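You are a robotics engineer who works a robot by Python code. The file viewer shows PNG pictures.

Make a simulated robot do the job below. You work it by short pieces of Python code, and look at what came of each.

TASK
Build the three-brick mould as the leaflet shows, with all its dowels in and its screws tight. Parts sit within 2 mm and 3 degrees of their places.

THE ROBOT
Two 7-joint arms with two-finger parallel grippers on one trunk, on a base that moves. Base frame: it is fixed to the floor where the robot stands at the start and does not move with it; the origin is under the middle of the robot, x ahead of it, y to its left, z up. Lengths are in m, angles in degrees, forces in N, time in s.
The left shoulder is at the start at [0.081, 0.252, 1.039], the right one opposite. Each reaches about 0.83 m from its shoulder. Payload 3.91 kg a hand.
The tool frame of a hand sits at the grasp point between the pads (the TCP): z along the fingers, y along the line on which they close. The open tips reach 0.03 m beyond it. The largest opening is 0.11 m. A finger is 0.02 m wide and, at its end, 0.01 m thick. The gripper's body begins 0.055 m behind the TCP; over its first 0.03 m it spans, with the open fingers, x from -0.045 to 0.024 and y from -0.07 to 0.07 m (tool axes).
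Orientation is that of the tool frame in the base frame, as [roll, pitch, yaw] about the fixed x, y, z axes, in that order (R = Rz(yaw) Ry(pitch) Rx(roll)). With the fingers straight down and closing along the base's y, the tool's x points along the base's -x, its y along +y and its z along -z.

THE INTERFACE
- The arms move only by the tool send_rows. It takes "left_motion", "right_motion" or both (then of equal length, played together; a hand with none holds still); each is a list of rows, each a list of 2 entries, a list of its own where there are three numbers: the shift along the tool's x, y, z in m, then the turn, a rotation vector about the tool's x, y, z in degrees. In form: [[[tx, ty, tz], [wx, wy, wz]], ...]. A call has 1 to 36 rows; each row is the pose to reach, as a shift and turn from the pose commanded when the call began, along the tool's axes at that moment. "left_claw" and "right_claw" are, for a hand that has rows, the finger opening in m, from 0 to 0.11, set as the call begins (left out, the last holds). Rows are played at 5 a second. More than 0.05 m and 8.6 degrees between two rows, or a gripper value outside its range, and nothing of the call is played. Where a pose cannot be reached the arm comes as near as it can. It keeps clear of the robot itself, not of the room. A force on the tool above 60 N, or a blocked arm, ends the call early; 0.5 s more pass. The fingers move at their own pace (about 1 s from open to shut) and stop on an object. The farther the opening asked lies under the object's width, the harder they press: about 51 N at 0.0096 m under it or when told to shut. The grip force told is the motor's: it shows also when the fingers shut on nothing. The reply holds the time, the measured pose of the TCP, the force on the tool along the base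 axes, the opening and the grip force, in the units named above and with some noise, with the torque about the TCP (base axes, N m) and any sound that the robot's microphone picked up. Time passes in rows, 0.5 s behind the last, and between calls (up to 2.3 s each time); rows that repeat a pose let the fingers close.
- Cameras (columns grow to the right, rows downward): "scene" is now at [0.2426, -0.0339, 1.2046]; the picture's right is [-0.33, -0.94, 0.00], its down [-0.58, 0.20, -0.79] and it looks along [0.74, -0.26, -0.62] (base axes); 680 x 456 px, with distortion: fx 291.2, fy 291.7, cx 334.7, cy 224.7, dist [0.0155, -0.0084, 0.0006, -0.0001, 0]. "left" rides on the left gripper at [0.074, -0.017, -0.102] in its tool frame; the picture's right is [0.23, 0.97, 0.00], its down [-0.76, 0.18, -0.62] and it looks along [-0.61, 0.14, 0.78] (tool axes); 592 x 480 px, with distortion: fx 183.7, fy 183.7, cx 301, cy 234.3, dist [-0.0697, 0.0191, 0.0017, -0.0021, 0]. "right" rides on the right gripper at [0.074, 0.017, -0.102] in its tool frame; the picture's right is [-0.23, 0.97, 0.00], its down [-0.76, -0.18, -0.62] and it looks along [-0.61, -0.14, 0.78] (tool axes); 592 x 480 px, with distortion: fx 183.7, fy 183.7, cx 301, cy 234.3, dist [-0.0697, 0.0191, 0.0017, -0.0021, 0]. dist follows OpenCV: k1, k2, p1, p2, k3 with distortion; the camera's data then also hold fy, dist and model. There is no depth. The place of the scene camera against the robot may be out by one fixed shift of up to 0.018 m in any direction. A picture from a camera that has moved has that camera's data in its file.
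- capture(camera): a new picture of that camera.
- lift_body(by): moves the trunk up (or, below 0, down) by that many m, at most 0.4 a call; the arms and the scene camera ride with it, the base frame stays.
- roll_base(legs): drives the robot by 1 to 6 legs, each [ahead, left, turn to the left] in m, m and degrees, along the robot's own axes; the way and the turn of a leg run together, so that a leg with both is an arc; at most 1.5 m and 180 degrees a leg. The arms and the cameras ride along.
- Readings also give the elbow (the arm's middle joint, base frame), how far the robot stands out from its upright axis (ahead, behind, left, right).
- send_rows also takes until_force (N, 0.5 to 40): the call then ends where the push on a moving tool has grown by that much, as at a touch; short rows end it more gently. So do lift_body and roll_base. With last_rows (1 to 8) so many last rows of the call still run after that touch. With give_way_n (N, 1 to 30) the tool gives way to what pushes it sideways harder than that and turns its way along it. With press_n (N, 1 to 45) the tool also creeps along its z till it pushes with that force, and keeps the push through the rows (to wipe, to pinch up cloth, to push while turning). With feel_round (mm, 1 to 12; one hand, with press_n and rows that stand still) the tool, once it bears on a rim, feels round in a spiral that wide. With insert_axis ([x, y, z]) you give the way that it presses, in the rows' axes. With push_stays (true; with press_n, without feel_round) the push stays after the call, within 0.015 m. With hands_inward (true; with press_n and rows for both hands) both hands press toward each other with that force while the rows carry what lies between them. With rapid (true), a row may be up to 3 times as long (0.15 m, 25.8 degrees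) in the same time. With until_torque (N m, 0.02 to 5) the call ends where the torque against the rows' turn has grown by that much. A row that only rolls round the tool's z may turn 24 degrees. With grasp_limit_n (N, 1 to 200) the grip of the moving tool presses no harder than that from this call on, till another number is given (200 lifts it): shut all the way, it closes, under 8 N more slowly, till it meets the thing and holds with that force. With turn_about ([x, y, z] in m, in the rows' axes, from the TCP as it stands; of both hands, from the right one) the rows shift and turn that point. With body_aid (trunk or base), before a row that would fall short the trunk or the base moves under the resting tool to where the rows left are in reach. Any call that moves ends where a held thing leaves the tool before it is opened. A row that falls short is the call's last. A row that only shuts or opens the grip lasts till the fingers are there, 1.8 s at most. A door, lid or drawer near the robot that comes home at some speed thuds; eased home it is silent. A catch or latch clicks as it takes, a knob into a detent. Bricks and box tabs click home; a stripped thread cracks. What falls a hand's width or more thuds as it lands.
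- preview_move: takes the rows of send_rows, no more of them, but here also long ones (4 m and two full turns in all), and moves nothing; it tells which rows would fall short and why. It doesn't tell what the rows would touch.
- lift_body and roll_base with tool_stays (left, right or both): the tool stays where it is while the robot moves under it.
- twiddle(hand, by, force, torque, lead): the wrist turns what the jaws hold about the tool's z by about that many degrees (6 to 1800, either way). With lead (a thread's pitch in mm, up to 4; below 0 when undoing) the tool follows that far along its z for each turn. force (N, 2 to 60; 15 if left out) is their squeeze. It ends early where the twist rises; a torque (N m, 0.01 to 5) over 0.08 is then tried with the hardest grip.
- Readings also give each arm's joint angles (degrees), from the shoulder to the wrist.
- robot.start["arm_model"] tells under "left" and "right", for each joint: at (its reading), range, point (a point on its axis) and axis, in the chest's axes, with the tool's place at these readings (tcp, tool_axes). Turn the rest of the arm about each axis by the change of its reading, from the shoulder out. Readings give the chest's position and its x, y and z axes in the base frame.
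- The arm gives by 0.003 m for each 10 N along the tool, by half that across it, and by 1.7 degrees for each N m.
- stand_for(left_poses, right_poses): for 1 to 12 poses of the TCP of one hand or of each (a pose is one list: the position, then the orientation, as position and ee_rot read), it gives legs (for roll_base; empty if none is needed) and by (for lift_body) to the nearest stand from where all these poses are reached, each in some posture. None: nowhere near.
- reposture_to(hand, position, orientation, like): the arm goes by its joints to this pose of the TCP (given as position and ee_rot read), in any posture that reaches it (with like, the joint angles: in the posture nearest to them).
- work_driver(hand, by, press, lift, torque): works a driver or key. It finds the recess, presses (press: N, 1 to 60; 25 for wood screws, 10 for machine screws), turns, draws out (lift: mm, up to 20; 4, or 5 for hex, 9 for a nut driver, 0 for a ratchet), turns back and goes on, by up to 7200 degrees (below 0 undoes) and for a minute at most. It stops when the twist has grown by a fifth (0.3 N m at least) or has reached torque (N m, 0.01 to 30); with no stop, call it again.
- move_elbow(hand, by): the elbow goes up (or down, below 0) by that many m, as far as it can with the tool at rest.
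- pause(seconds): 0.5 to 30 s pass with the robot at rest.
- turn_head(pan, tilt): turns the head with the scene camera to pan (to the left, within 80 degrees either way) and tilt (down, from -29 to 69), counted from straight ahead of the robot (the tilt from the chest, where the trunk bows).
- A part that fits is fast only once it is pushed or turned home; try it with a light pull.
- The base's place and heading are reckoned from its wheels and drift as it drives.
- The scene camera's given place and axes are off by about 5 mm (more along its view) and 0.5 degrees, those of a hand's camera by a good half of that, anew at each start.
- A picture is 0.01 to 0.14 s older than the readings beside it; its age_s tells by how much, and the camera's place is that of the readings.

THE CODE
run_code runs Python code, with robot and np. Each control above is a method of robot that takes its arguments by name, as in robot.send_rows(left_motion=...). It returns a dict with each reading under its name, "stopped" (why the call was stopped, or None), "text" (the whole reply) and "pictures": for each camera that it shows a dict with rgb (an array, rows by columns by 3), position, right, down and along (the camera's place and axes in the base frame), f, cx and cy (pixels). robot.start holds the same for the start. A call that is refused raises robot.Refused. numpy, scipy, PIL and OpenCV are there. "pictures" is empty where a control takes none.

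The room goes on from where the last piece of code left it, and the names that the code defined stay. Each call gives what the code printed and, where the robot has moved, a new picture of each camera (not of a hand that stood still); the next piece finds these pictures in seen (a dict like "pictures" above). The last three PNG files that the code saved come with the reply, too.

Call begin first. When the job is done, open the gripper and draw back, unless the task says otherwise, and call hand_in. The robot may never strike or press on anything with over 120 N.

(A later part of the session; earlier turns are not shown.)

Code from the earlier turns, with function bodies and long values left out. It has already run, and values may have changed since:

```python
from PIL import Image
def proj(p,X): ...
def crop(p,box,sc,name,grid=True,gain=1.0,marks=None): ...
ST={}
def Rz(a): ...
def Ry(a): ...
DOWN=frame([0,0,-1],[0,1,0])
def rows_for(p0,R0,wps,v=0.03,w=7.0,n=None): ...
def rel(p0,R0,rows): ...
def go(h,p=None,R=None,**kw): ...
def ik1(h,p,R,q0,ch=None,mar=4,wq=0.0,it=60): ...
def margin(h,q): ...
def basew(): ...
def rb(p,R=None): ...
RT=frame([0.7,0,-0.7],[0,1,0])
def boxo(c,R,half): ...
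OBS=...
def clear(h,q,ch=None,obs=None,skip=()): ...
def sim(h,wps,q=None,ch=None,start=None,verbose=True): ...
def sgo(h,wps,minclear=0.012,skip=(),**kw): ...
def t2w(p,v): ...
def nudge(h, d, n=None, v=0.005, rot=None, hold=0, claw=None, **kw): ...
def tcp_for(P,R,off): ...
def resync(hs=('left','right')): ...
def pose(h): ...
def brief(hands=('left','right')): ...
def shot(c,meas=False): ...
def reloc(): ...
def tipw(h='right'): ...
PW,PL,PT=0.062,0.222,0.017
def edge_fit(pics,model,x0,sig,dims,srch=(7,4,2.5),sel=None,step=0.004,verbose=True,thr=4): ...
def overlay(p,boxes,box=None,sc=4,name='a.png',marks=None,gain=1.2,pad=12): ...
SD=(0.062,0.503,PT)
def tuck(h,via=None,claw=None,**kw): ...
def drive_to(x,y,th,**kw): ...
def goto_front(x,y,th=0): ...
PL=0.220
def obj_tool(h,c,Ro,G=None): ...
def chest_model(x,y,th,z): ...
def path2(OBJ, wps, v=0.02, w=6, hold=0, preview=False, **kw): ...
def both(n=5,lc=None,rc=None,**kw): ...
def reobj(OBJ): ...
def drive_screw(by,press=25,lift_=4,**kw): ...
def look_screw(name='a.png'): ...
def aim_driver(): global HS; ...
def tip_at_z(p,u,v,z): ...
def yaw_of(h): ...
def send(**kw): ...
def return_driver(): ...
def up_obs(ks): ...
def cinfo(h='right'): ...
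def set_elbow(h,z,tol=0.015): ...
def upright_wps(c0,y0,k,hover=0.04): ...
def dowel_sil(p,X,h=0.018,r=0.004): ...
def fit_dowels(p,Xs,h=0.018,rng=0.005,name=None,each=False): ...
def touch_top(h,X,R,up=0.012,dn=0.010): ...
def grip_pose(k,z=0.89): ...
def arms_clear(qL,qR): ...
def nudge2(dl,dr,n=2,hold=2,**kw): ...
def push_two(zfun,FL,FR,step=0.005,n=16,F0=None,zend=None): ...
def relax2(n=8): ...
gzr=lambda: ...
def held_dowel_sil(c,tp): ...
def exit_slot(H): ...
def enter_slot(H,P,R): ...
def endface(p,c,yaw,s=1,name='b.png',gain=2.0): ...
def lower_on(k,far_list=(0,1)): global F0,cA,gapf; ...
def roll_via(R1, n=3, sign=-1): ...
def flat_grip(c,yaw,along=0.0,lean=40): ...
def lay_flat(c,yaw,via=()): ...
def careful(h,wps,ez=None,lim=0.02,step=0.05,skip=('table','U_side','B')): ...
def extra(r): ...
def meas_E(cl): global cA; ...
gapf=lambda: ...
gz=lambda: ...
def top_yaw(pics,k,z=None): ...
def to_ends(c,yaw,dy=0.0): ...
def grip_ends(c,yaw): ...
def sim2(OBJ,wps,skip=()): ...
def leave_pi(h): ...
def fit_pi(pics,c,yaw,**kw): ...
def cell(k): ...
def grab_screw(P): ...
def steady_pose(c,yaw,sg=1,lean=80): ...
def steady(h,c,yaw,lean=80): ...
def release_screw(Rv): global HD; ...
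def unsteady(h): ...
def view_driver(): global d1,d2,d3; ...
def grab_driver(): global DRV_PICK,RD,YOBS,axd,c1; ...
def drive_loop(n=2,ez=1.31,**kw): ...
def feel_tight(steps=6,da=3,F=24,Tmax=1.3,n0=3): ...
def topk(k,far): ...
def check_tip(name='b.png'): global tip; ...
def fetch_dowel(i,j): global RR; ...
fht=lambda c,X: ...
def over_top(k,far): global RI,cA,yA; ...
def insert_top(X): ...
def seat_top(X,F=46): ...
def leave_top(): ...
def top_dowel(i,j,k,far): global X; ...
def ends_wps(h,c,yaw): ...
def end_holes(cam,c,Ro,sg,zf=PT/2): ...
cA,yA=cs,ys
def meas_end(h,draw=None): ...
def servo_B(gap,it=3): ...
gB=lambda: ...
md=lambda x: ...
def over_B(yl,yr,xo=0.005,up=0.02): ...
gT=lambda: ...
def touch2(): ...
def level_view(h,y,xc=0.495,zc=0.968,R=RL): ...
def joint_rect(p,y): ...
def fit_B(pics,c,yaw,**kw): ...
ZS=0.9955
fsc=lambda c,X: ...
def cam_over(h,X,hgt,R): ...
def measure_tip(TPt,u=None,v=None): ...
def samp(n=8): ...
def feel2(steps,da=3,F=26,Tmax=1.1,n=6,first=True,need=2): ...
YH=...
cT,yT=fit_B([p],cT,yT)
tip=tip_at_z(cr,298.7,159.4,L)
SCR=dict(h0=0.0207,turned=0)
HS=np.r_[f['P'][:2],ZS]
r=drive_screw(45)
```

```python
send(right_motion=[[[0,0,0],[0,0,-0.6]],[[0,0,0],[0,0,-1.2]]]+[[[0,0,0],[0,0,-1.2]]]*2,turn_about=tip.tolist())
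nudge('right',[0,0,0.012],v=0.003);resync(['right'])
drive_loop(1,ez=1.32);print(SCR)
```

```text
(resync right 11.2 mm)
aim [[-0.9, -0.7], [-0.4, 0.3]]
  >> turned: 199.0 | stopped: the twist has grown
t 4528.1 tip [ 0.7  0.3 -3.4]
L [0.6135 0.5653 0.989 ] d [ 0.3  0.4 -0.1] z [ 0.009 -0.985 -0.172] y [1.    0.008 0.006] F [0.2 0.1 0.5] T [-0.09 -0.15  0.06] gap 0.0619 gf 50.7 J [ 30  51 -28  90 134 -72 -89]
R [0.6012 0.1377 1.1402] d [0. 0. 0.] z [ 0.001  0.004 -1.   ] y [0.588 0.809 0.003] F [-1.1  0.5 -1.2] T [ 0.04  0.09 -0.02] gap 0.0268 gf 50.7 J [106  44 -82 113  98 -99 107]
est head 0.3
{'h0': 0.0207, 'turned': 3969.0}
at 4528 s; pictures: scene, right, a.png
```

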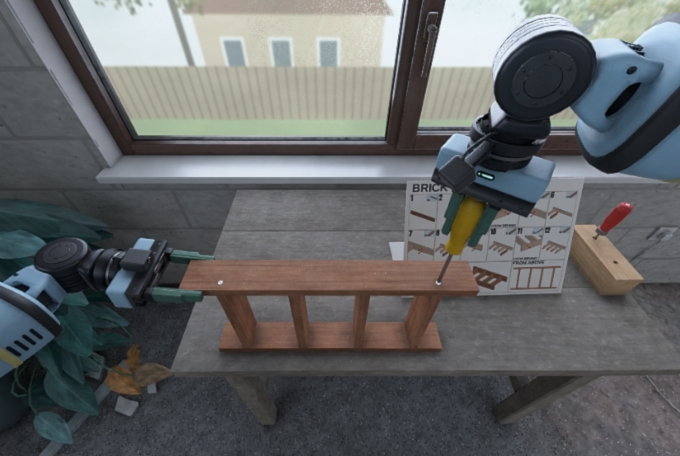

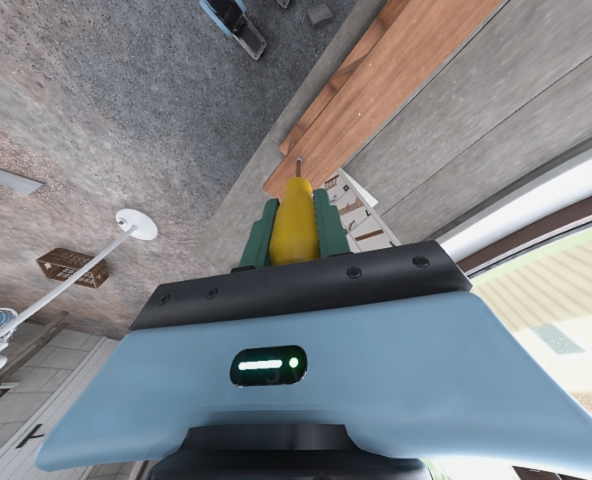

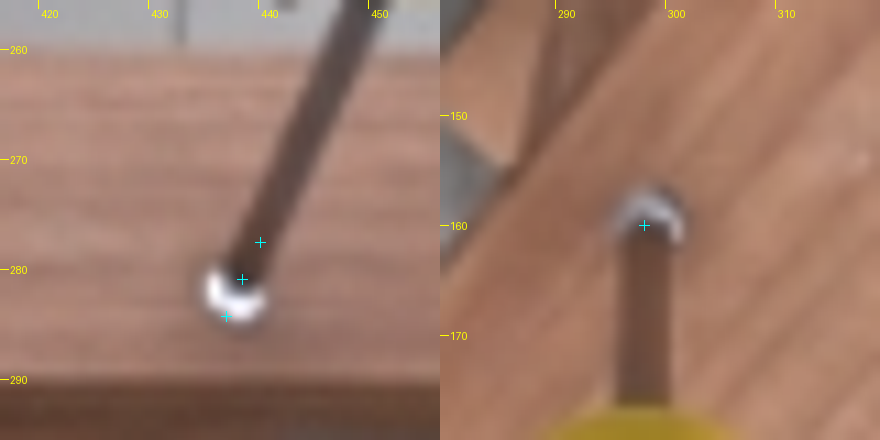

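```python
def feel3(steps,da=4,F=23,Tmax=0.8,n=4):
    y0=yaw_of('right');tot=0;cnt=0
    for i in range(1,steps+1):
        r=send(right_motion=[[[0,0,0],[0,0,da*k/2]] for k in(1,2)]+[[[0,0,0],[0,0,da]]]*2,press_n=F,turn_about=tip.tolist())
        y1=yaw_of('right');tot+=(y0-y1+180)%360-180;y0=y1
        T,Fm,Z=samp(n);print('%4.0f  T %.2f +- %.2f  F %.0f  z %.1f gap %.1f'%(tot,T.mean(),T.std(),Fm,Z,ST['right_finger_gap']*1000),np.round(T,2))
        cnt=cnt+1 if T.mean()>Tmax else 0
        if cnt>=2 or r['stopped'] or ST['right_joint angles'][6]>154 or ST['right_finger_gap']>0.0273:break
send(right_motion=[[[0,0,0],[0,0,0]]]*4,press_n=23,turn_about=tip.tolist())
feel3(11);brief('right');look_screw()
```

```text
2  T 0.68 +- 0.03  F 22  z -3.6 gap 26.8 [0.64 0.7  0.73 0.66]
   6  T 0.57 +- 0.22  F 22  z -3.6 gap 26.8 [0.71 0.19 0.7  0.7 ]
  10  T 0.70 +- 0.01  F 22  z -3.6 gap 26.8 [0.72 0.7  0.69 0.7 ]
  14  T 0.69 +- 0.05  F 21  z -3.6 gap 26.6 [0.7  0.76 0.66 0.63]
  18  T 0.60 +- 0.24  F 24  z -3.7 gap 26.6 [0.18 0.74 0.74 0.74]
  22  T 0.74 +- 0.04  F 20  z -5.0 gap 26.7 [0.72 0.75 0.7  0.81]
  27  T 0.88 +- 0.17  F 23  z -5.1 gap 26.7 [0.92 1.15 0.71 0.76]
  31  T 0.67 +- 0.50  F 19  z -6.7 gap 27.0 [0.03 0.34 1.22 1.1 ]
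  35  T 0.67 +- 0.53  F 17  z -16.2 gap 26.6 [ 1.22  0.35 -0.03  1.13]
  39  T 0.97 +- 0.43  F 25  z -16.4 gap 26.7 [0.94 1.28 0.29 1.38]
  43  T 0.74 +- 0.62  F 24  z -16.3 gap 26.9 [1.43 0.01 1.28 0.24]
R [0.599  0.138  1.1273] d [-0.   0.1  0. ] z [ 0.004  0.008 -1.   ] y [0.98  0.198 0.005] F [-2.9  0.8 24.4] T [0.01 0.24 0.24] gap 0.0269 gf 50.8 J [104  44 -83 114  97 -97 149]
at 4565 s; pictures: scene, right, a.png
```

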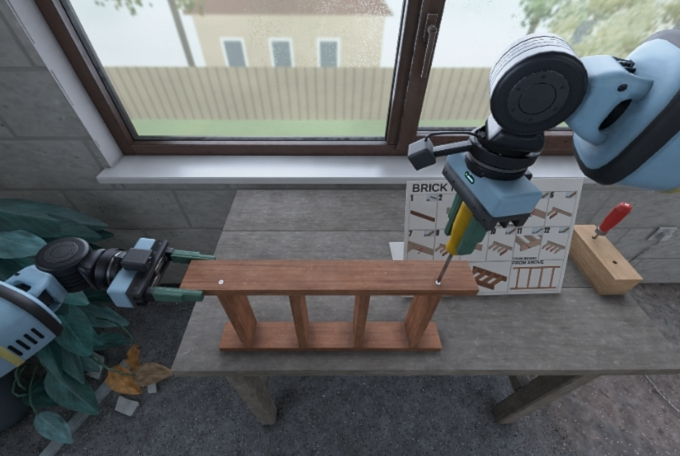

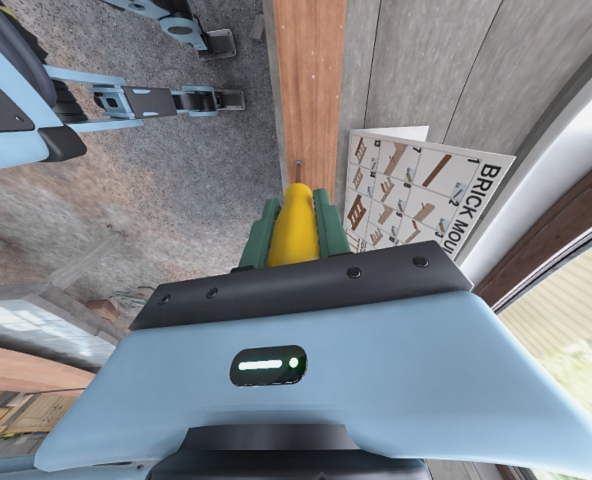

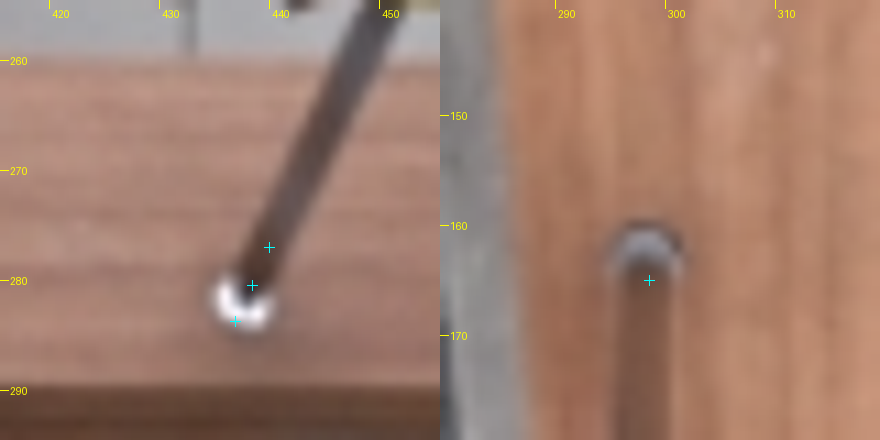

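```python
tip[2]-=0.0128
send(right_motion=[[[0,0,0],[0,0,-1.0]],[[0,0,0],[0,0,-2.0]]]+[[[0,0,0],[0,0,-2.0]]]*2,turn_about=tip.tolist());brief('right')
nudge('right',[0,0,0.04],v=0.004);resync(['right']);p,R=pose('right')
set_elbow('right',1.31,0.03)
Rs=[Rz(a)@DOWN for a in(-55,-28,0)]
sgo('right',[(tcp_for(HS+[0.01,0.015,0.04],R_,tip),R_) for R_ in Rs],hold=2);brief()
cr=shot('right');crop(cr,(265,135,320,185),12,'a.png',marks=proj(cr,[HS,t2w(cr,tip)]))
```

```text
R [0.5996 0.1386 1.1283] d [0. 0. 0.] z [ 0.006  0.012 -1.   ] y [0.977 0.213 0.009] F [-0.9 -0.  21.6] T [0.09 0.13 0.1 ] gap 0.0269 gf 50.7 J [104  44 -83 114  97 -97 148]
  (resync right 8.3 mm)
L [0.6133 0.5653 0.989 ] d [ 0.1  0.5 -0.1] z [ 0.009 -0.985 -0.17 ] y [1.    0.009 0.005] F [-0.7  0.   2.1] T [ 0.06 -0.1   0.01] gap 0.0619 gf 51.0 J [ 30  51 -28  90 134 -72 -89]
R [0.6108 0.1539 1.1698] d [ 0.2 -0.3 -0.6] z [-0.002 -0.    -1.   ] y [-0.  1.  0.] F [-0.1 -0.3  0. ] T [-0.04 -0.01  0.04] gap 0.0266 gf 50.9 J [ 108   39  -80  109  101 -102   71]
at 4572 s; pictures: scene, right, a.png
```

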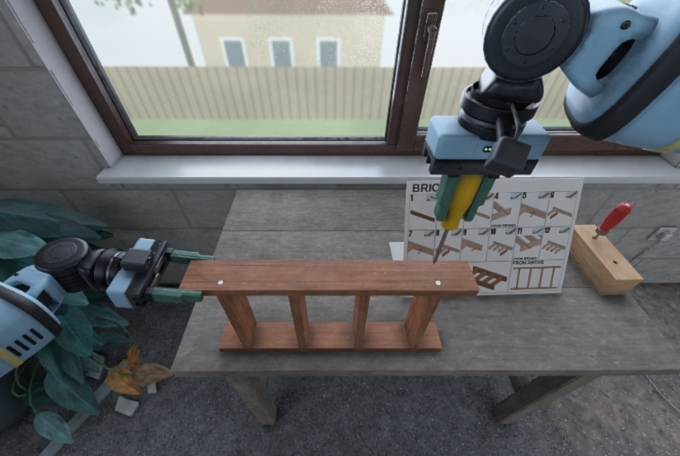

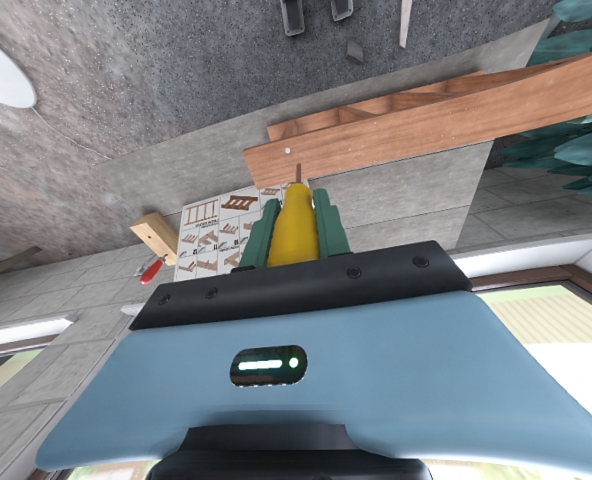

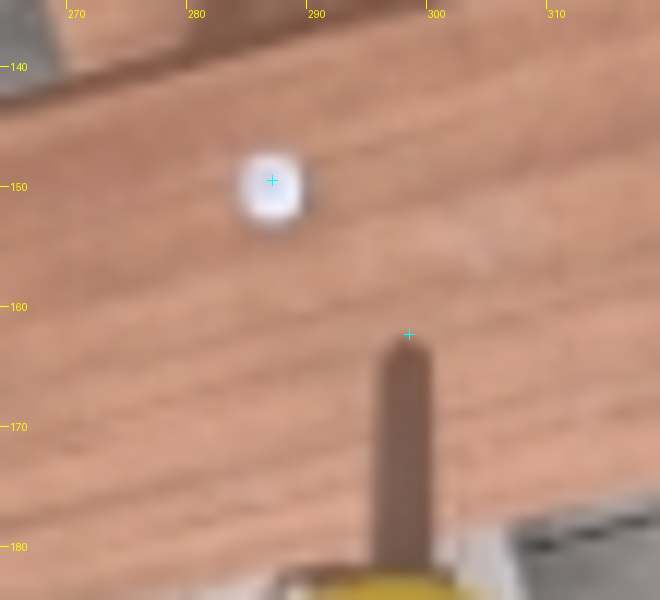

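```python
tip=tip_at_z(cr,298.4,162.6,0.1353);print(tip)
sgo('right',[(rb([0.43,-0.22,1.24]),Ry(-15)@DOWN)],v=0.02);cinfo();print(tipw())
unsteady('left')
ok=True
for xx,yy in((0.2,0.25),(0.21,0.2),(0.225,0.1),(0.235,0.0)):
    ch=chest_model(xx,yy,0,1.25);a_,b_=clear('left',ST['left_joint angles'],ch),clear('right',ST['right_joint angles'],ch);print(a_,b_);ok&=min(a_[0],b_[0])>0.04
assert ok
p=goto_front(0.235,0.0)
sgo('right',[([0.74,-0.36,1.12],Ry(-8)@DOWN),(tcp_for(YH+[0,0,0.06],DOWN,tip),DOWN)],hold=1,v=0.02);cinfo()
return_driver();brief('right')
tuck('right',via=[([0.76,-0.38,1.08],Ry(-15)@DOWN)],claw=0.06);set_elbow('right',1.12)
s=shot('scene');crop(s,(260,175,460,320),5,'a.png',gain=1.3,grid=False)
```

```text
[ 0.0019 -0.001   0.1353]
clear (0.288, 'U_B', 'body') [ 0.45 -0.16  1.32] [ 114.   48.  -77.  113.   94. -102.   66.]
[0.6611 0.1009 1.1059]
(0.112, 'U_B', 'cam') (0.28, 'U_B', 'body')
(0.109, 'U_B', 'cam') (0.282, 'U_B', 'body')
(0.106, 'U_B', 'cam') (0.31, 'U_B', 'body')
(0.105, 'U_B', 'cam') (0.351, 'leaf', 'body')
reloc shift [ 1.2 -3.7] rot 0.09 inl 18 / 18 med 0.08
at [ 0.2365 -0.0111  0.3013]
clear (0.118, 'leaf', 'body') [ 0.5  -0.49  1.22] [ 93.  48. -87.  68.  86. -86.  20.]
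servo [[0.8, -0.2]]
depth -62.38043878891686 [ 0.9588 -0.4591 -0.1   ]
R [ 0.7943 -0.4129  0.9903] d [-0.1  1.1 -0.4] z [ 0. -0. -1.] y [-0.  1. -0.] F [-0.4  0.3  1.4] T [-0.02 -0.01 -0.01] gap 0.0494 gf 0.0 J [ 90  48 -86  66  86 -84  19]
at 4607 s; pictures: scene, right, left, a.png
```

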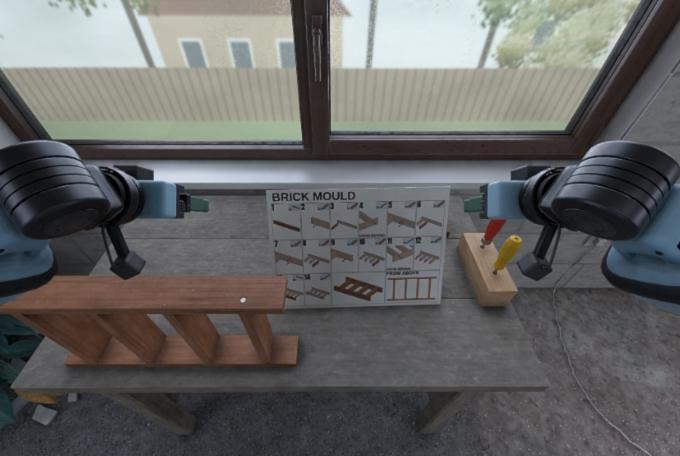

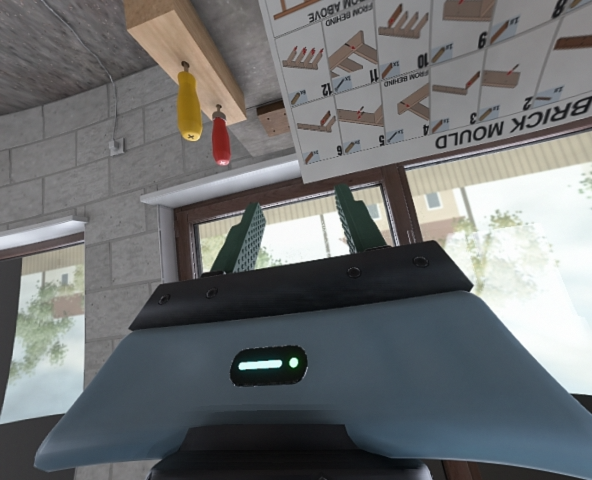

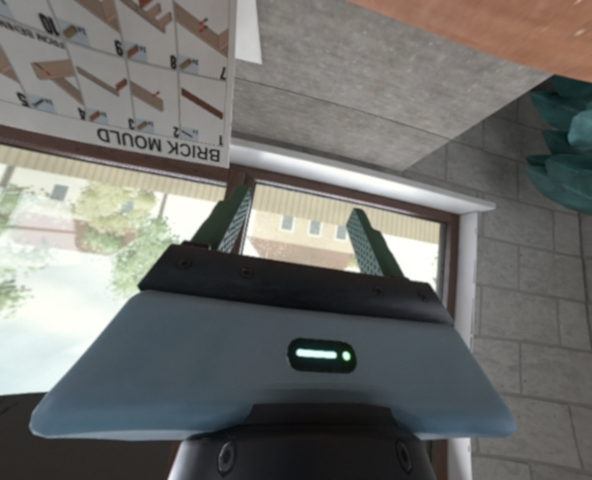

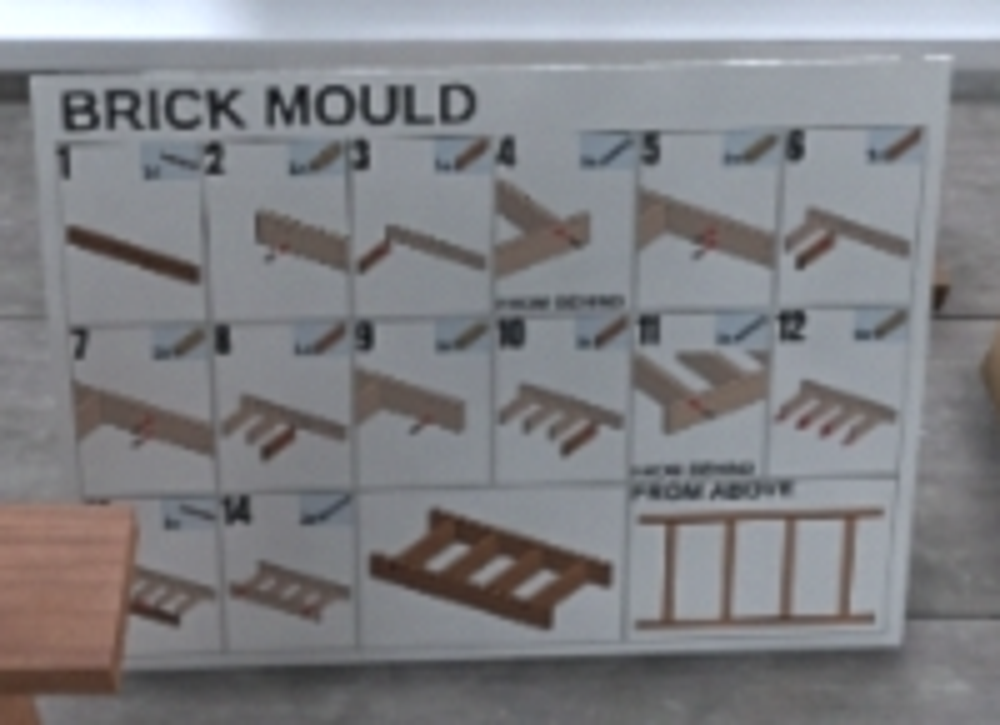

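```python
ZC=0.868;cM=np.array([0.6165,0.3235,ZC]);yM=0.8
def grips(th,depth=0.015):
    R=Ry(th)@DOWN
    return {h:(np.array([-0.031+depth,sg*0.186,0.0])+0*R[:,2],R) for h,sg in(('left',1),('right',-1))}
def tipwps(c0,R0):
    return [(c0+[0,0,0.025],R0),(np.array([0.66,0.415,0.895]),np.eye(3)),(np.array([0.68,0.415,0.895]),Ry(45)),(np.array([0.70,0.415,0.84]),Ry(90)),(np.array([0.70,0.415,0.7715]),Ry(90))]
skipU=[k for k in OBS if k.startswith('U_')]
for bx in(0.06,0.10,0.14,0.18):
  for th in(-90,-80,-70):
    ch=chest_model(bx,0.37,0,1.25);G=grips(th);out=[]
    for h,sg in(('left',1),('right',-1)):
        q=np.array(ST[h+'_joint angles'],float);P,R=obj_tool(h,cM,Rz(yM),G)
        st=(np.array([bx+0.42,0.37+sg*0.26,1.11]),RT)
        rows=rows_for(st[0],st[1],[(P-R[:,2]*0.075+[0,0,0.12],R),(P-R[:,2]*0.075,R),(P,R)],0.03,8)+[obj_tool(h,c,R_,G) for c,R_ in rows_for(cM,Rz(yM),tipwps(cM,Rz(yM)),0.03,8)]
        em=0;mm=99;worst=(9,)
        for p_,R_ in rows:
            q,e=ik1(h,p_,R_,q,ch,mar=1,it=15);em=max(em,e);mm=min(mm,margin(h,q).min());c=clear(h,q,ch,skip=skipU)
            if c[0]<worst[0]:worst=c
        out.append('%s err %.3f mar %.0f %s'%(h[0],em,mm,worst))
    print(bx,th,out)
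```

```text
0.06 -90 ["l err 0.039 mar 1 (0.046, 'table', 'cam')", "r err 0.046 mar 1 (0.042, 'table', 'cam')"]
0.06 -80 ["l err 0.064 mar 1 (0.069, 'table', 'cam')", "r err 0.072 mar 1 (0.066, 'table', 'cam')"]
0.06 -70 ["l err 0.093 mar 1 (0.091, 'table', 'cam')", "r err 0.101 mar 3 (0.088, 'table', 'cam')"]
0.1 -90 ["l err 0.006 mar 1 (0.046, 'table', 'cam')", "r err 0.009 mar 1 (0.042, 'table', 'cam')"]
0.1 -80 ["l err 0.029 mar 1 (0.069, 'table', 'cam')", "r err 0.040 mar 1 (0.066, 'table', 'cam')"]
0.1 -70 ["l err 0.060 mar 1 (0.091, 'table', 'cam')", "r err 0.067 mar 1 (0.084, 'leaf', 'body')"]
0.14 -90 ["l err 0.018 mar 1 (0.046, 'table', 'cam')", "r err 0.019 mar 1 (0.042, 'table', 'cam')"]
0.14 -80 ["l err 0.017 mar 1 (0.069, 'table', 'cam')", "r err 0.019 mar 1 (0.04, 'leaf', 'body')"]
0.14 -70 ["l err 0.025 mar 1 (0.091, 'table', 'cam')", "r err 0.036 mar 1 (0.053, 'leaf', 'body')"]
0.18 -90 ["l err 0.031 mar 1 (0.046, 'table', 'cam')", "r err 0.032 mar 1 (0.042, 'table', 'cam')"]
0.18 -80 ["l err 0.032 mar 1 (0.069, 'table', 'cam')", "r err 0.036 mar 1 (0.039, 'leaf', 'body')"]
0.18 -70 ["l err 0.031 mar 1 (0.085, 'table', 'body')", "r err 0.040 mar 1 (0.028, 'leaf', 'body')"]
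at 4607 s; pictures: none, as the robot has not moved
```

```python
def simrows(h,q,rows,ch):
    em=0;mm=99;worst=(9,)
    for p_,R_ in rows:
        q,e=ik1(h,p_,R_,q,ch,mar=1,it=15);em=max(em,e);mm=min(mm,margin(h,q).min());c=clear(h,q,ch,skip=skipU)
        if c[0]<worst[0]:worst=c
    return q,'%.3f/%.0f/%.2f%s'%(em,mm,worst[0],worst[1])
for bx in(0.0,0.04,0.08):
  for th in(-90,-80,-70):
    ch=chest_model(bx,0.323,0,1.25);G=grips(th);h='right';sg=-1
    q=np.array(ST[h+'_joint angles'],float);P,R=obj_tool(h,cM,Rz(yM),G)
    st=(np.array([bx+0.42,0.323+sg*0.26,1.11]),RT)
    q,o1=simrows(h,q,rows_for(st[0],st[1],[(P-R[:,2]*0.075+[0,0,0.12],R),(P-R[:,2]*0.075,R),(P,R)],0.03,8),ch);q1=q.copy()
    c1_=np.array([bx+0.50,0.323,0.93])
    w=[(cM+[0,0,0.04],Rz(yM)),(np.array([(0.6165+c1_[0])/2,0.323,0.93]),Ry(45)),(c1_,Ry(90))]
    q,o2=simrows(h,q,[obj_tool(h,c,R_,G) for c,R_ in rows_for(cM,Rz(yM),w,0.03,8)],ch)
    ch2=chest_model(0.21,0.41,0,1.25);c2_=np.array([0.71,0.41,0.93])
    q,o3=simrows(h,q,[obj_tool(h,c,R_,G) for c,R_ in rows_for(c2_,Ry(90),[(np.array([0.69,0.415,0.7715]),Ry(90))],0.03,8)],ch2)
    print(bx,th,o1,o2,o3,np.round(q1),np.round(q))
```

```text
0.0 -90 0.000/3/0.04table 0.000/9/0.06table 0.000/12/0.06leaf [ 38.  23. -56.  73. -72. -41. 114.] [ 51.  24. -56.  77.  45. -87.  40.]
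0.0 -80 0.000/4/0.07table 0.000/6/0.08table 0.000/8/0.05leaf [ 39.  25. -56.  79. -49. -40.  95.] [ 56.  20. -59.  66.  54. -91.  36.]
0.0 -70 0.000/4/0.09table 0.000/1/0.10table 0.000/4/0.04leaf [ 43.  27. -57.  84. -27. -44.  79.] [ 61.  15. -61.  52.  60. -96.  30.]
0.04 -90 0.000/2/0.04table 0.000/9/0.06table 0.000/12/0.06leaf [ 34.  27. -58.  82. -69. -46. 111.] [ 51.  24. -56.  77.  45. -86.  41.]
0.04 -80 0.000/3/0.07table 0.000/5/0.08table 0.000/8/0.05leaf [ 36.  30. -58.  88. -49. -46.  95.] [ 56.  20. -59.  66.  54. -91.  36.]
0.04 -70 0.000/3/0.09table 0.000/1/0.10table 0.000/4/0.04leaf [ 39.  32. -59.  92. -29. -49.  81.] [ 61.  15. -61.  52.  60. -96.  30.]
0.08 -90 0.001/1/0.04table 0.000/9/0.06table 0.000/12/0.06leaf [ 31.  31. -60.  90. -69. -51. 109.] [ 51.  24. -56.  77.  45. -87.  40.]
0.08 -80 0.000/1/0.07table 0.000/5/0.08table 0.000/8/0.05leaf [ 33.  33. -61.  96. -50. -51.  95.] [ 56.  20. -59.  66.  54. -91.  36.]
0.08 -70 0.000/2/0.09table 0.000/1/0.10table 0.000/4/0.04leaf [ 36.  35. -61. 100. -31. -53.  83.] [ 61.  15. -61.  52.  60. -96.  30.]
at 4607 s; pictures: none, as the robot has not moved
```

```python
set_elbow('left',1.12);set_elbow('right',1.12)
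ok=True
for xx,yy in((0.18,0.08),(0.13,0.16),(0.08,0.24),(0.03,0.323)):
    ch=chest_model(xx,yy,0,1.25);a_,b_=clear('left',ST['left_joint angles'],ch),clear('right',ST['right_joint angles'],ch);print(a_,b_);ok&=min(a_[0],b_[0])>0.04
assert ok
p=goto_front(0.03,0.323)
cT,yT=fit_B([p],cT,yT);OBS['U_B']=boxo(cT,Rz(yT),np.array(SD)/2)
cM=np.array([cT[0],cT[1],ZC]);yM=yT
cA=np.array([cT[0],cT[1],cA[2]]) if len(cA)==3 else cT[:2].copy();yA=180+yT;ub=OBS['U_B'];up_obs([0,1,2,3]);OBS['U_B']=ub
G=grips(-85)
for h in('left','right'):
    P,R=obj_tool(h,cM,Rz(yM),G)
    w=[(P-R[:,2]*0.075+[0,0,0.20],Ry(-65)@DOWN),(P-R[:,2]*0.075+[0,0,0.08],R),(P-R[:,2]*0.07,R),(P,R)]
    sim(h,w)
    p0,R0=pose(h);r=robot.preview_move(**{h+'_motion':rel(p0,R0,w)});print(r['text'][:400])
overlay(p,[(cT,Rz(yT),SD)]+[(OBS['U_%d'%k][0],OBS['U_%d'%k][1],2*np.array(OBS['U_%d'%k][2])) for k in(0,3)],marks=[obj_tool(h,cM,Rz(yM),G)[0] for h in('left','right')])
```

```text
(0.118, 'U_B', 'cam') (0.231, 'U_B', 'body')
(0.133, 'U_B', 'body') (0.177, 'U_B', 'body')
(0.148, 'U_B', 'body') (0.158, 'U_B', 'body')
(0.175, 'U_B', 'body') (0.179, 'U_B', 'body')
reloc shift [-2.1  0.5] rot -0.18 inl 12 / 12 med 0.20
at [ 0.0228  0.3245 -0.176 ]
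edge fit [0.6151 0.3228 0.6013] n 401 med 0.12
sim left err 0.0001 margin 13 clear (0.029, 'U_3', 'body') q [ 38.  27. -62.  81. -58. -48. 106.]
every row is in reach
sim right err 0.0001 margin 13 clear (0.029, 'U_0', 'body') q [ 37.  27. -58.  80. -60. -43. 105.]
every row is in reach
at 4611 s; pictures: scene, right, left, a.png
```

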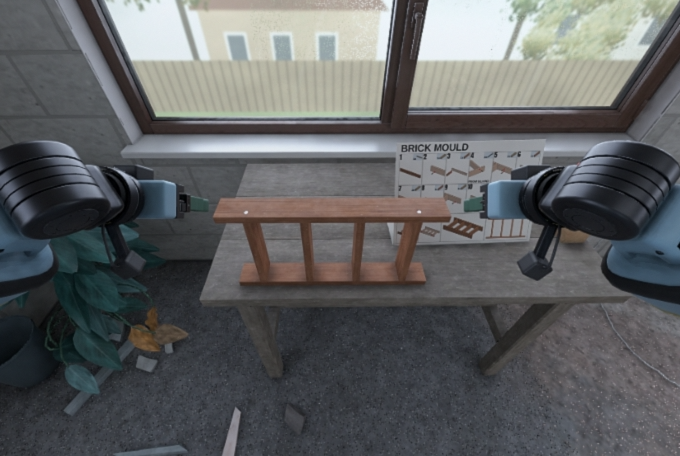

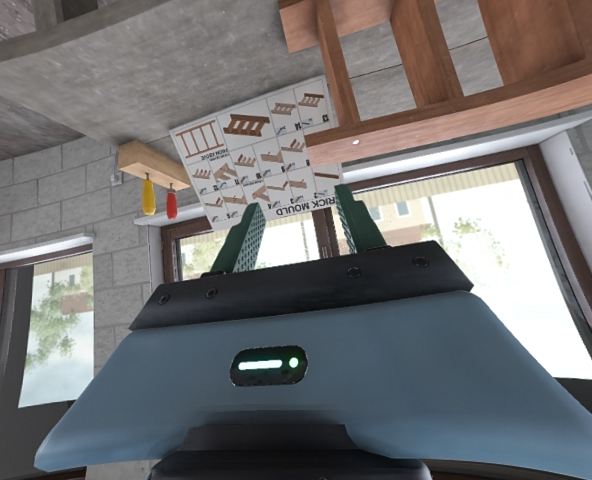

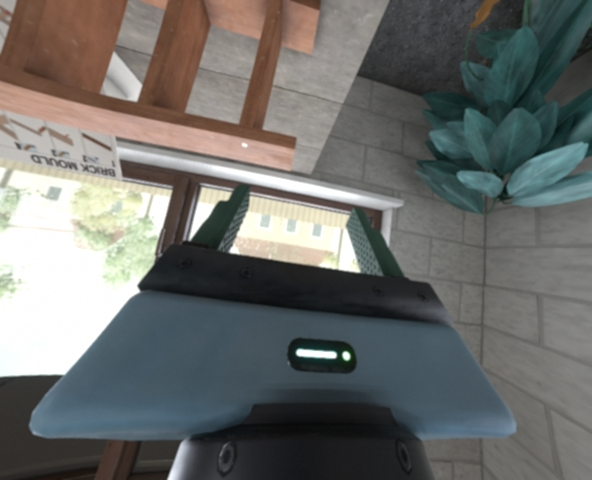

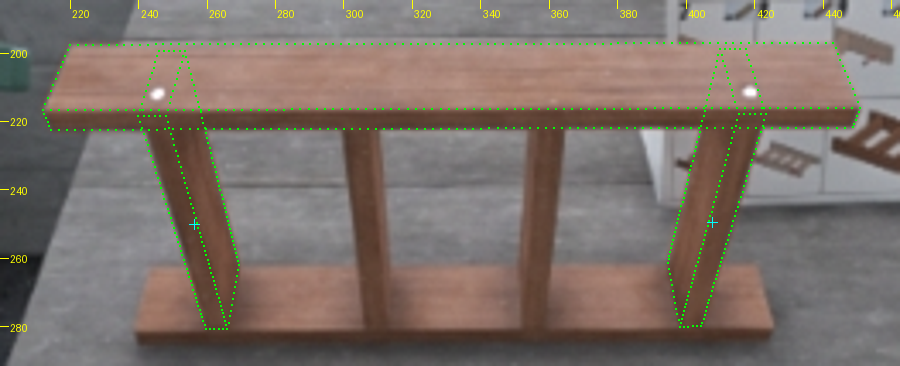

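```python
CE={};ims=[]
for h,sg in(('left',1),('right',-1)):
    P,R=obj_tool(h,cM,Rz(yM),G)
    w=[(P-R[:,2]*0.075+[0,0,0.20],Ry(-65)@DOWN),(P-R[:,2]*0.075+[0,0,0.08],R),(P-R[:,2]*0.065,R)]
    sgo(h,w,claw=0.05,hold=2,minclear=0.02);cinfo(h);c=shot(h)
    c0=cM+Rz(yM)@[0,sg*0.186,0];md=lambda x:(np.array([x[0],x[1],ZC]),Rz(x[2]))
    x=edge_fit([c],md,[c0[0],c0[1],yM],[0.002,0.004,0.2],[PW,0.018,PL],srch=(6,3,2),sel=lambda Q:abs(Q[2])<0.1);CE[h]=md(x)[0];print(h,c0,CE[h])
    ims.append(np.array(overlay(c,[(CE[h],Rz(x[2]),[PW,0.018,PL])],box=(220,0,380,260),sc=3)))
Image.fromarray(np.hstack(ims)).save('a.png')
```

```text
clear (0.094, 'U_3', 'body') [0.16 0.74 0.99] [ 31.  33. -63.  94. -58. -55. 102.]
edge fit [0.6114 0.508  2.4836] n 133 med 0.29
left [0.6131 0.5088 0.868 ] [0.6114 0.508  0.868 ]
clear (0.093, 'U_0', 'body') [ 0.14 -0.08  0.98] [ 29.  32. -58.  94. -60. -49. 101.]
edge fit [0.6173 0.1381 1.1146] n 134 med 0.13
right [0.617  0.1368 0.868 ] [0.6173 0.1381 0.868 ]
at 4617 s; pictures: scene, right, left, a.png
```

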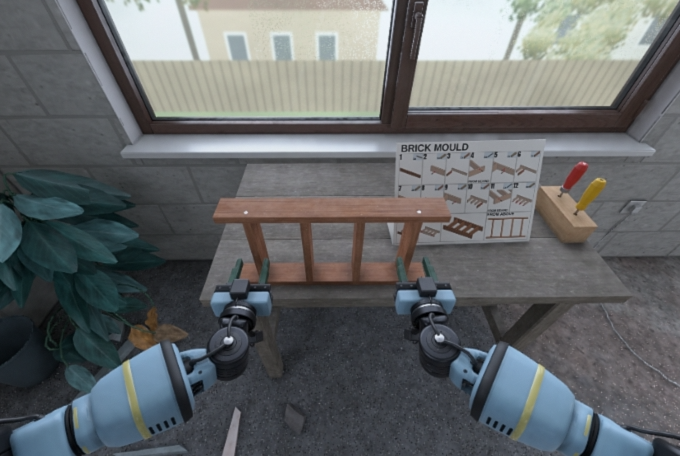

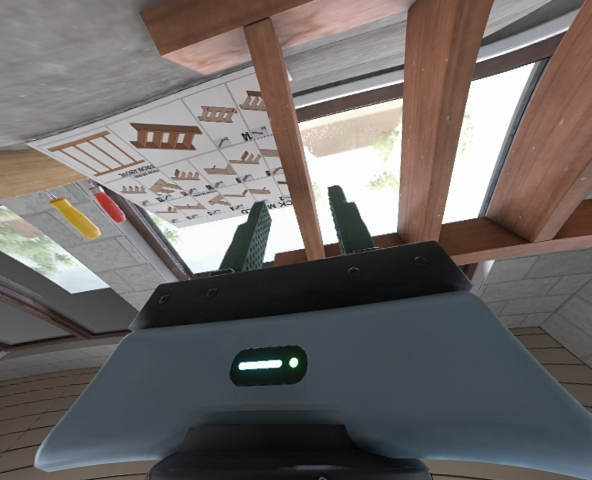

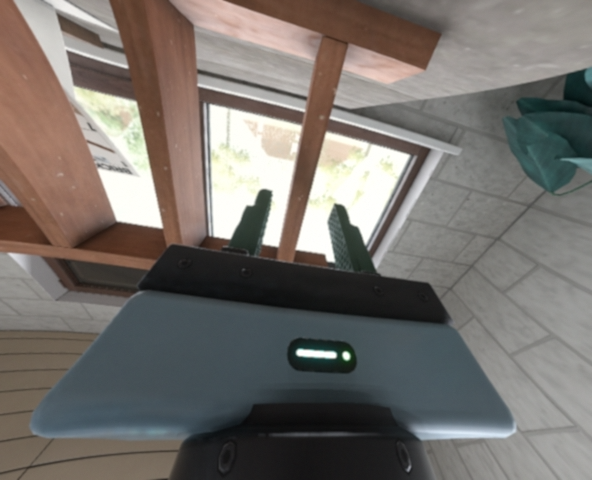

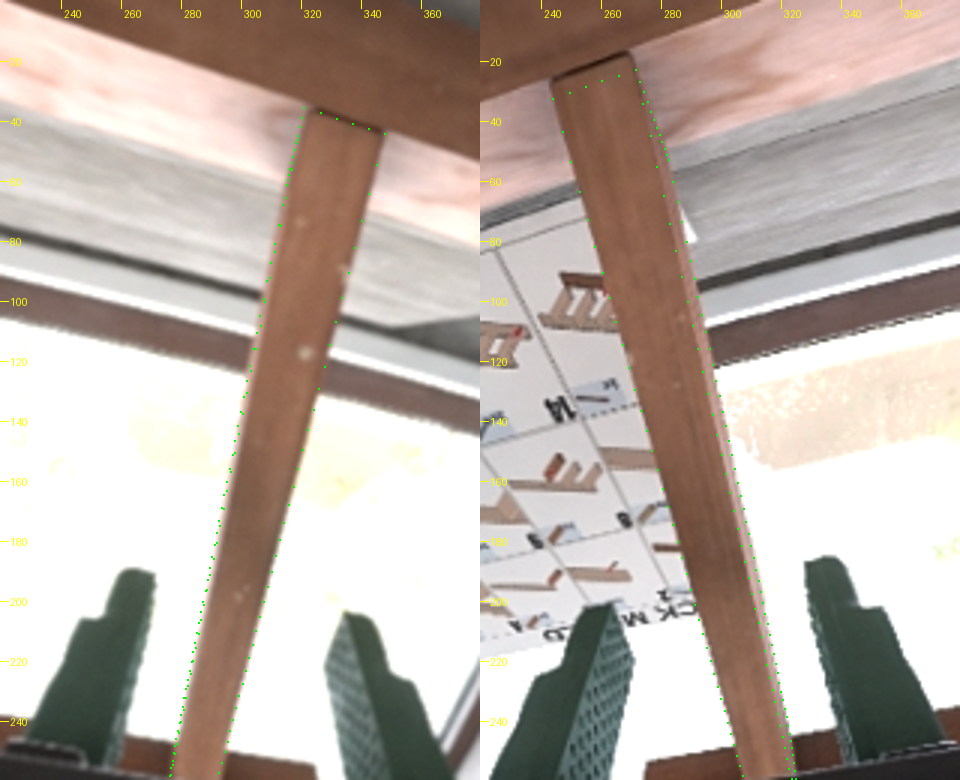

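```python
G=grips(-85)
for h,sg in(('left',1),('right',-1)):
    P,R=obj_tool(h,cM,Rz(yM),G);P=P.copy();P[1]=CE[h][1]-0.016*np.sin(np.radians(yM))
    go(h,P-R[:,2]*0.05,R,v=0.008)
    r=go(h,P,R,v=0.005,until_force=4,hold=2)
    if r['stopped']:raise RuntimeError('touched '+h)
both(4,0.028,0.028);brief()
both(6,0.0,0.0);brief()
relax2();brief()
OBJ=dict(c=cM.copy(),R=Rz(yM),G={h:(Rz(yM).T@(pose(h)[0]-cM),Rz(yM).T@pose(h)[1]) for h in('left','right')})
b=basew();c1_=np.array([b[0]+0.51,0.323,0.93])
W1=[(cM+[0,0,0.04],Rz(yM)),(np.array([(cM[0]+c1_[0])/2,0.323,0.93]),Ry(45)),(c1_,Ry(90))]
sim2(OBJ,W1);path2(OBJ,W1,v=0.02,w=6,preview=True);
```

```text
L [0.5959 0.5081 0.8675] d [-0.8  0.2 -0.3] z [ 0.996  0.015 -0.091] y [-0.014  1.     0.004] F [ 0.3 -0.  -0.2] T [-0.04  0.02  0.04] gap 0.0278 gf 0.0 J [ 38  27 -62  81 -57 -48 105]
R [0.6013 0.1377 0.8675] d [ 0.1 -0.2 -0.3] z [ 0.996  0.013 -0.087] y [-0.012  1.     0.005] F [ 0.5 -0.1 -0.4] T [ 0.01  0.   -0.01] gap 0.0276 gf 0.1 J [ 37  26 -58  80 -60 -43 105]
L [0.5958 0.5076 0.8675] d [-0.9 -0.3 -0.3] z [ 0.996  0.02  -0.092] y [-0.019  1.     0.003] F [ 0.  -2.3  0.3] T [-0.02  0.13  0.03] gap 0.0176 gf 51.4 J [ 38  27 -62  81 -57 -48 105]
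R [0.602  0.1389 0.8682] d [0.8 1.  0.4] z [ 0.996  0.016 -0.085] y [-0.016  1.     0.004] F [0.1 2.6 0.7] T [-0.03 -0.09  0.1 ] gap 0.0175 gf 51.3 J [ 37  26 -58  80 -60 -42 105]
L [0.5958 0.5076 0.8675] d [0. 0. 0.] z [ 0.996  0.02  -0.092] y [-0.019  1.     0.003] F [ 0.  -2.3  0.3] T [-0.02  0.13  0.03] gap 0.0176 gf 51.4 J [ 38  27 -62  81 -57 -48 105]
R [0.602  0.1389 0.8682] d [0. 0. 0.] z [ 0.996  0.016 -0.085] y [-0.016  1.     0.004] F [0.1 2.6 0.7] T [-0.03 -0.09  0.1 ] gap 0.0175 gf 51.3 J [ 37  26 -58  80 -60 -42 105]
left err 0.0001 mar 9 (0.074, 'table', 'cam') [  67.   25.  -55.   79.   60. -106.   43.]
right err 0.0001 mar 10 (0.07, 'table', 'cam') [  66.   25.  -55.   79.   60. -105.   42.]
19 every row is in reach
at 4627 s; pictures: scene, right, left
```

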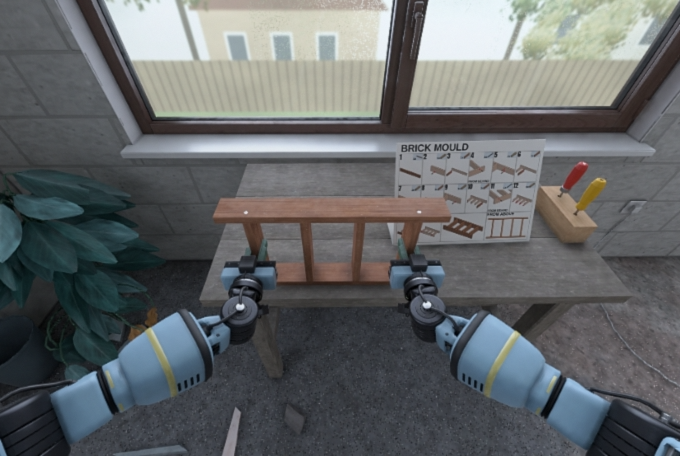

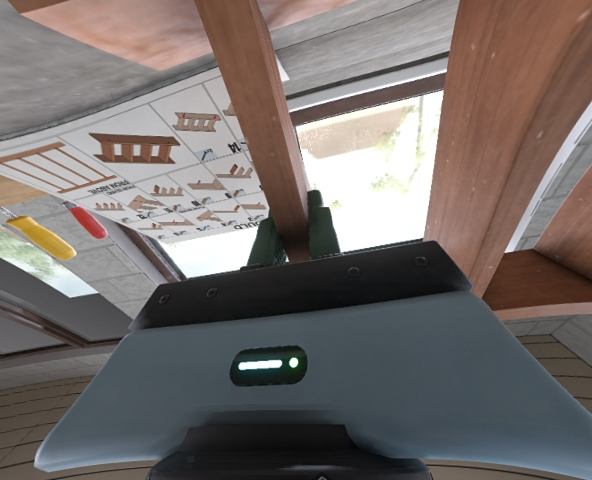

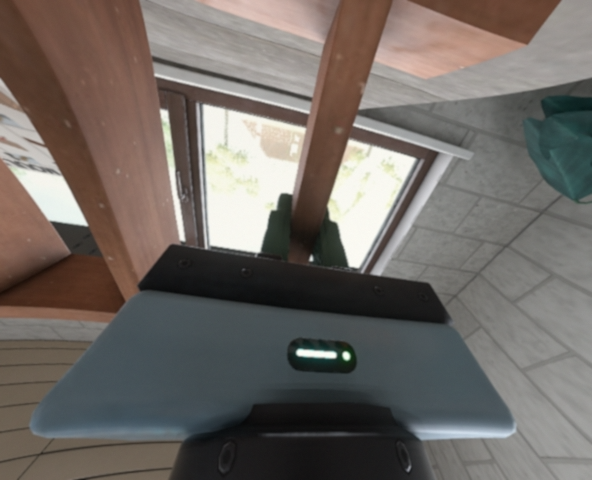

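```python
r=path2(OBJ,[(cM+[0,0,0.012],Rz(yM))],v=0.003,hold=2);brief()
r=path2(OBJ,[(cM+[0,0,0.045],Rz(yM))],v=0.008,hold=2);brief()
c1_=np.array([0.55,0.323,0.93])
W1=[(np.array([0.58,0.323,0.93]),Ry(45)),(c1_,Ry(90))]
sim2(OBJ,W1)
r=path2(OBJ,W1[:1],v=0.008,w=2.5,hold=2);brief()
```

```text
L [0.5979 0.5064 0.878 ] d [ 2.1 -1.2 -1.5] z [ 0.995  0.016 -0.096] y [-0.016  1.     0.003] F [-0.2 -2.6 -6.4] T [-0.03  0.1   0.01] gap 0.0176 gf 50.9 J [ 38  28 -62  83 -55 -48 102]
R [0.6024 0.1377 0.8777] d [ 0.4 -1.1 -2.5] z [ 0.995  0.014 -0.094] y [-0.014  1.     0.004] F [-0.7  3.3 -5.8] T [-0.03  0.1  -0.02] gap 0.0175 gf 50.6 J [ 37  27 -57  82 -57 -43 102]
L [0.5968 0.5066 0.9117] d [ 1.  -1.  -0.8] z [ 0.995  0.016 -0.097] y [-0.016  1.     0.005] F [-0.5 -4.1 -6.6] T [0.04 0.12 0.06] gap 0.0176 gf 50.6 J [ 40  30 -61  90 -49 -51  96]
R [0.6021 0.1381 0.9105] d [ 0.1 -0.8 -2.7] z [ 0.995  0.015 -0.094] y [-0.014  1.     0.006] F [ 0.2  3.8 -7.2] T [-0.01  0.07 -0.02] gap 0.0175 gf 51.4 J [ 38  30 -58  88 -50 -45  96]
left err 0.0001 mar 11 (0.12, 'table', 'cam') [  69.   23.  -56.   74.   60. -104.   40.]
right err 0.0001 mar 12 (0.116, 'table', 'cam') [  68.   23.  -56.   74.   60. -103.   40.]
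L [0.5691 0.5076 0.941 ] d [ 1.7 -0.4 -0.9] z [ 0.639  0.009 -0.769] y [-0.004  1.     0.008] F [ 0.7 -3.2 -6. ] T [-0.    0.16  0.13] gap 0.0176 gf 50.8 J [ 57  35 -61 102  23 -76  58]
R [0.5691 0.1392 0.9395] d [-0.4  0.  -1.3] z [ 0.64   0.006 -0.768] y [-0.001  1.     0.007] F [-0.6  3.7 -7.5] T [-0.02 -0.04  0.04] gap 0.0175 gf 50.9 J [ 56  35 -60 102  23 -74  57]
at 4634 s; pictures: scene, right, left
```

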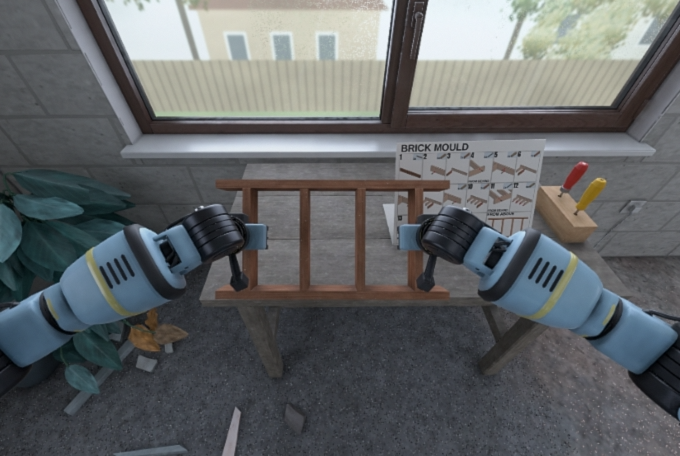

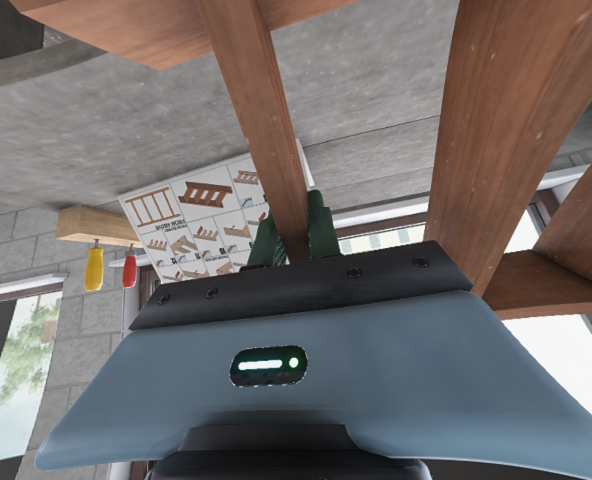

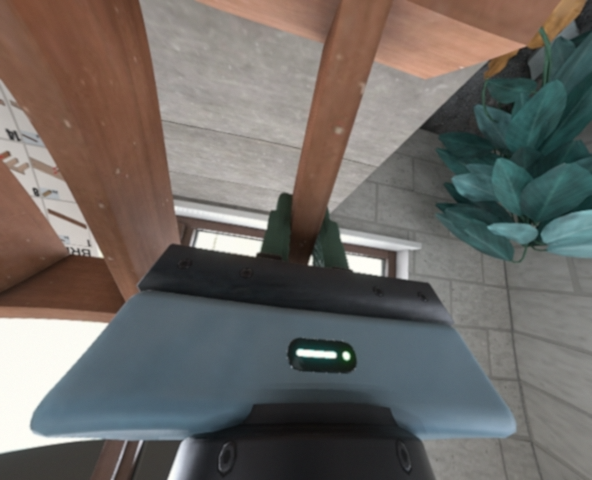

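```python
r=path2(OBJ,W1[1:],v=0.008,w=2.5,hold=2);brief()
b=basew();drive_to(b[0]+0.02,0.418,0);reobj(OBJ);print(basew(),OBJ['c'],np.round(OBJ['R'],3));brief()
try:
    p=reloc();reobj(OBJ);print(basew(),OBJ['c'])
except RuntimeError as e: print(e)
```

```text
L [0.5512 0.5079 0.946 ] d [ 1.7 -0.1 -1.3] z [-0.089  0.011 -0.996] y [0.002 1.    0.01 ] F [ 0.4 -3.5 -7.3] T [ 0.12 -0.03  0.08] gap 0.0176 gf 51.0 J [  69   23  -56   74   60 -104   40]
R [0.5501 0.1377 0.9451] d [-0.1 -1.5  0.1] z [-0.087  0.009 -0.996] y [0.002 1.    0.009] F [-0.8  2.8 -6.3] T [-0.02 -0.03  0.22] gap 0.0175 gf 50.7 J [  68   23  -55   73   59 -103   39]
[0.0372 0.4192 0.024 ] [0.5711 0.4203 0.929 ] [[ 0.001 -0.008  1.   ]
 [-0.001  1.     0.008]
 [-1.    -0.001  0.001]]
L [0.5703 0.6053 0.9454] d [0. 0. 0.] z [-0.089  0.005 -0.996] y [-0.005  1.     0.005] F [ 1.5 -3.6 -6.9] T [0.11 0.   0.06] gap 0.0176 gf 51.3 J [  69   23  -56   74   60 -104   40]
R [0.5715 0.2365 0.945 ] d [0. 0. 0.] z [-0.087  0.007 -0.996] y [-0.003  1.     0.007] F [-0.7  3.2 -6.1] T [-0.02 -0.01  0.2 ] gap 0.0175 gf 50.8 J [  68   23  -55   73   59 -103   39]
reloc failed 2
at 4643 s; pictures: scene, right, left
```

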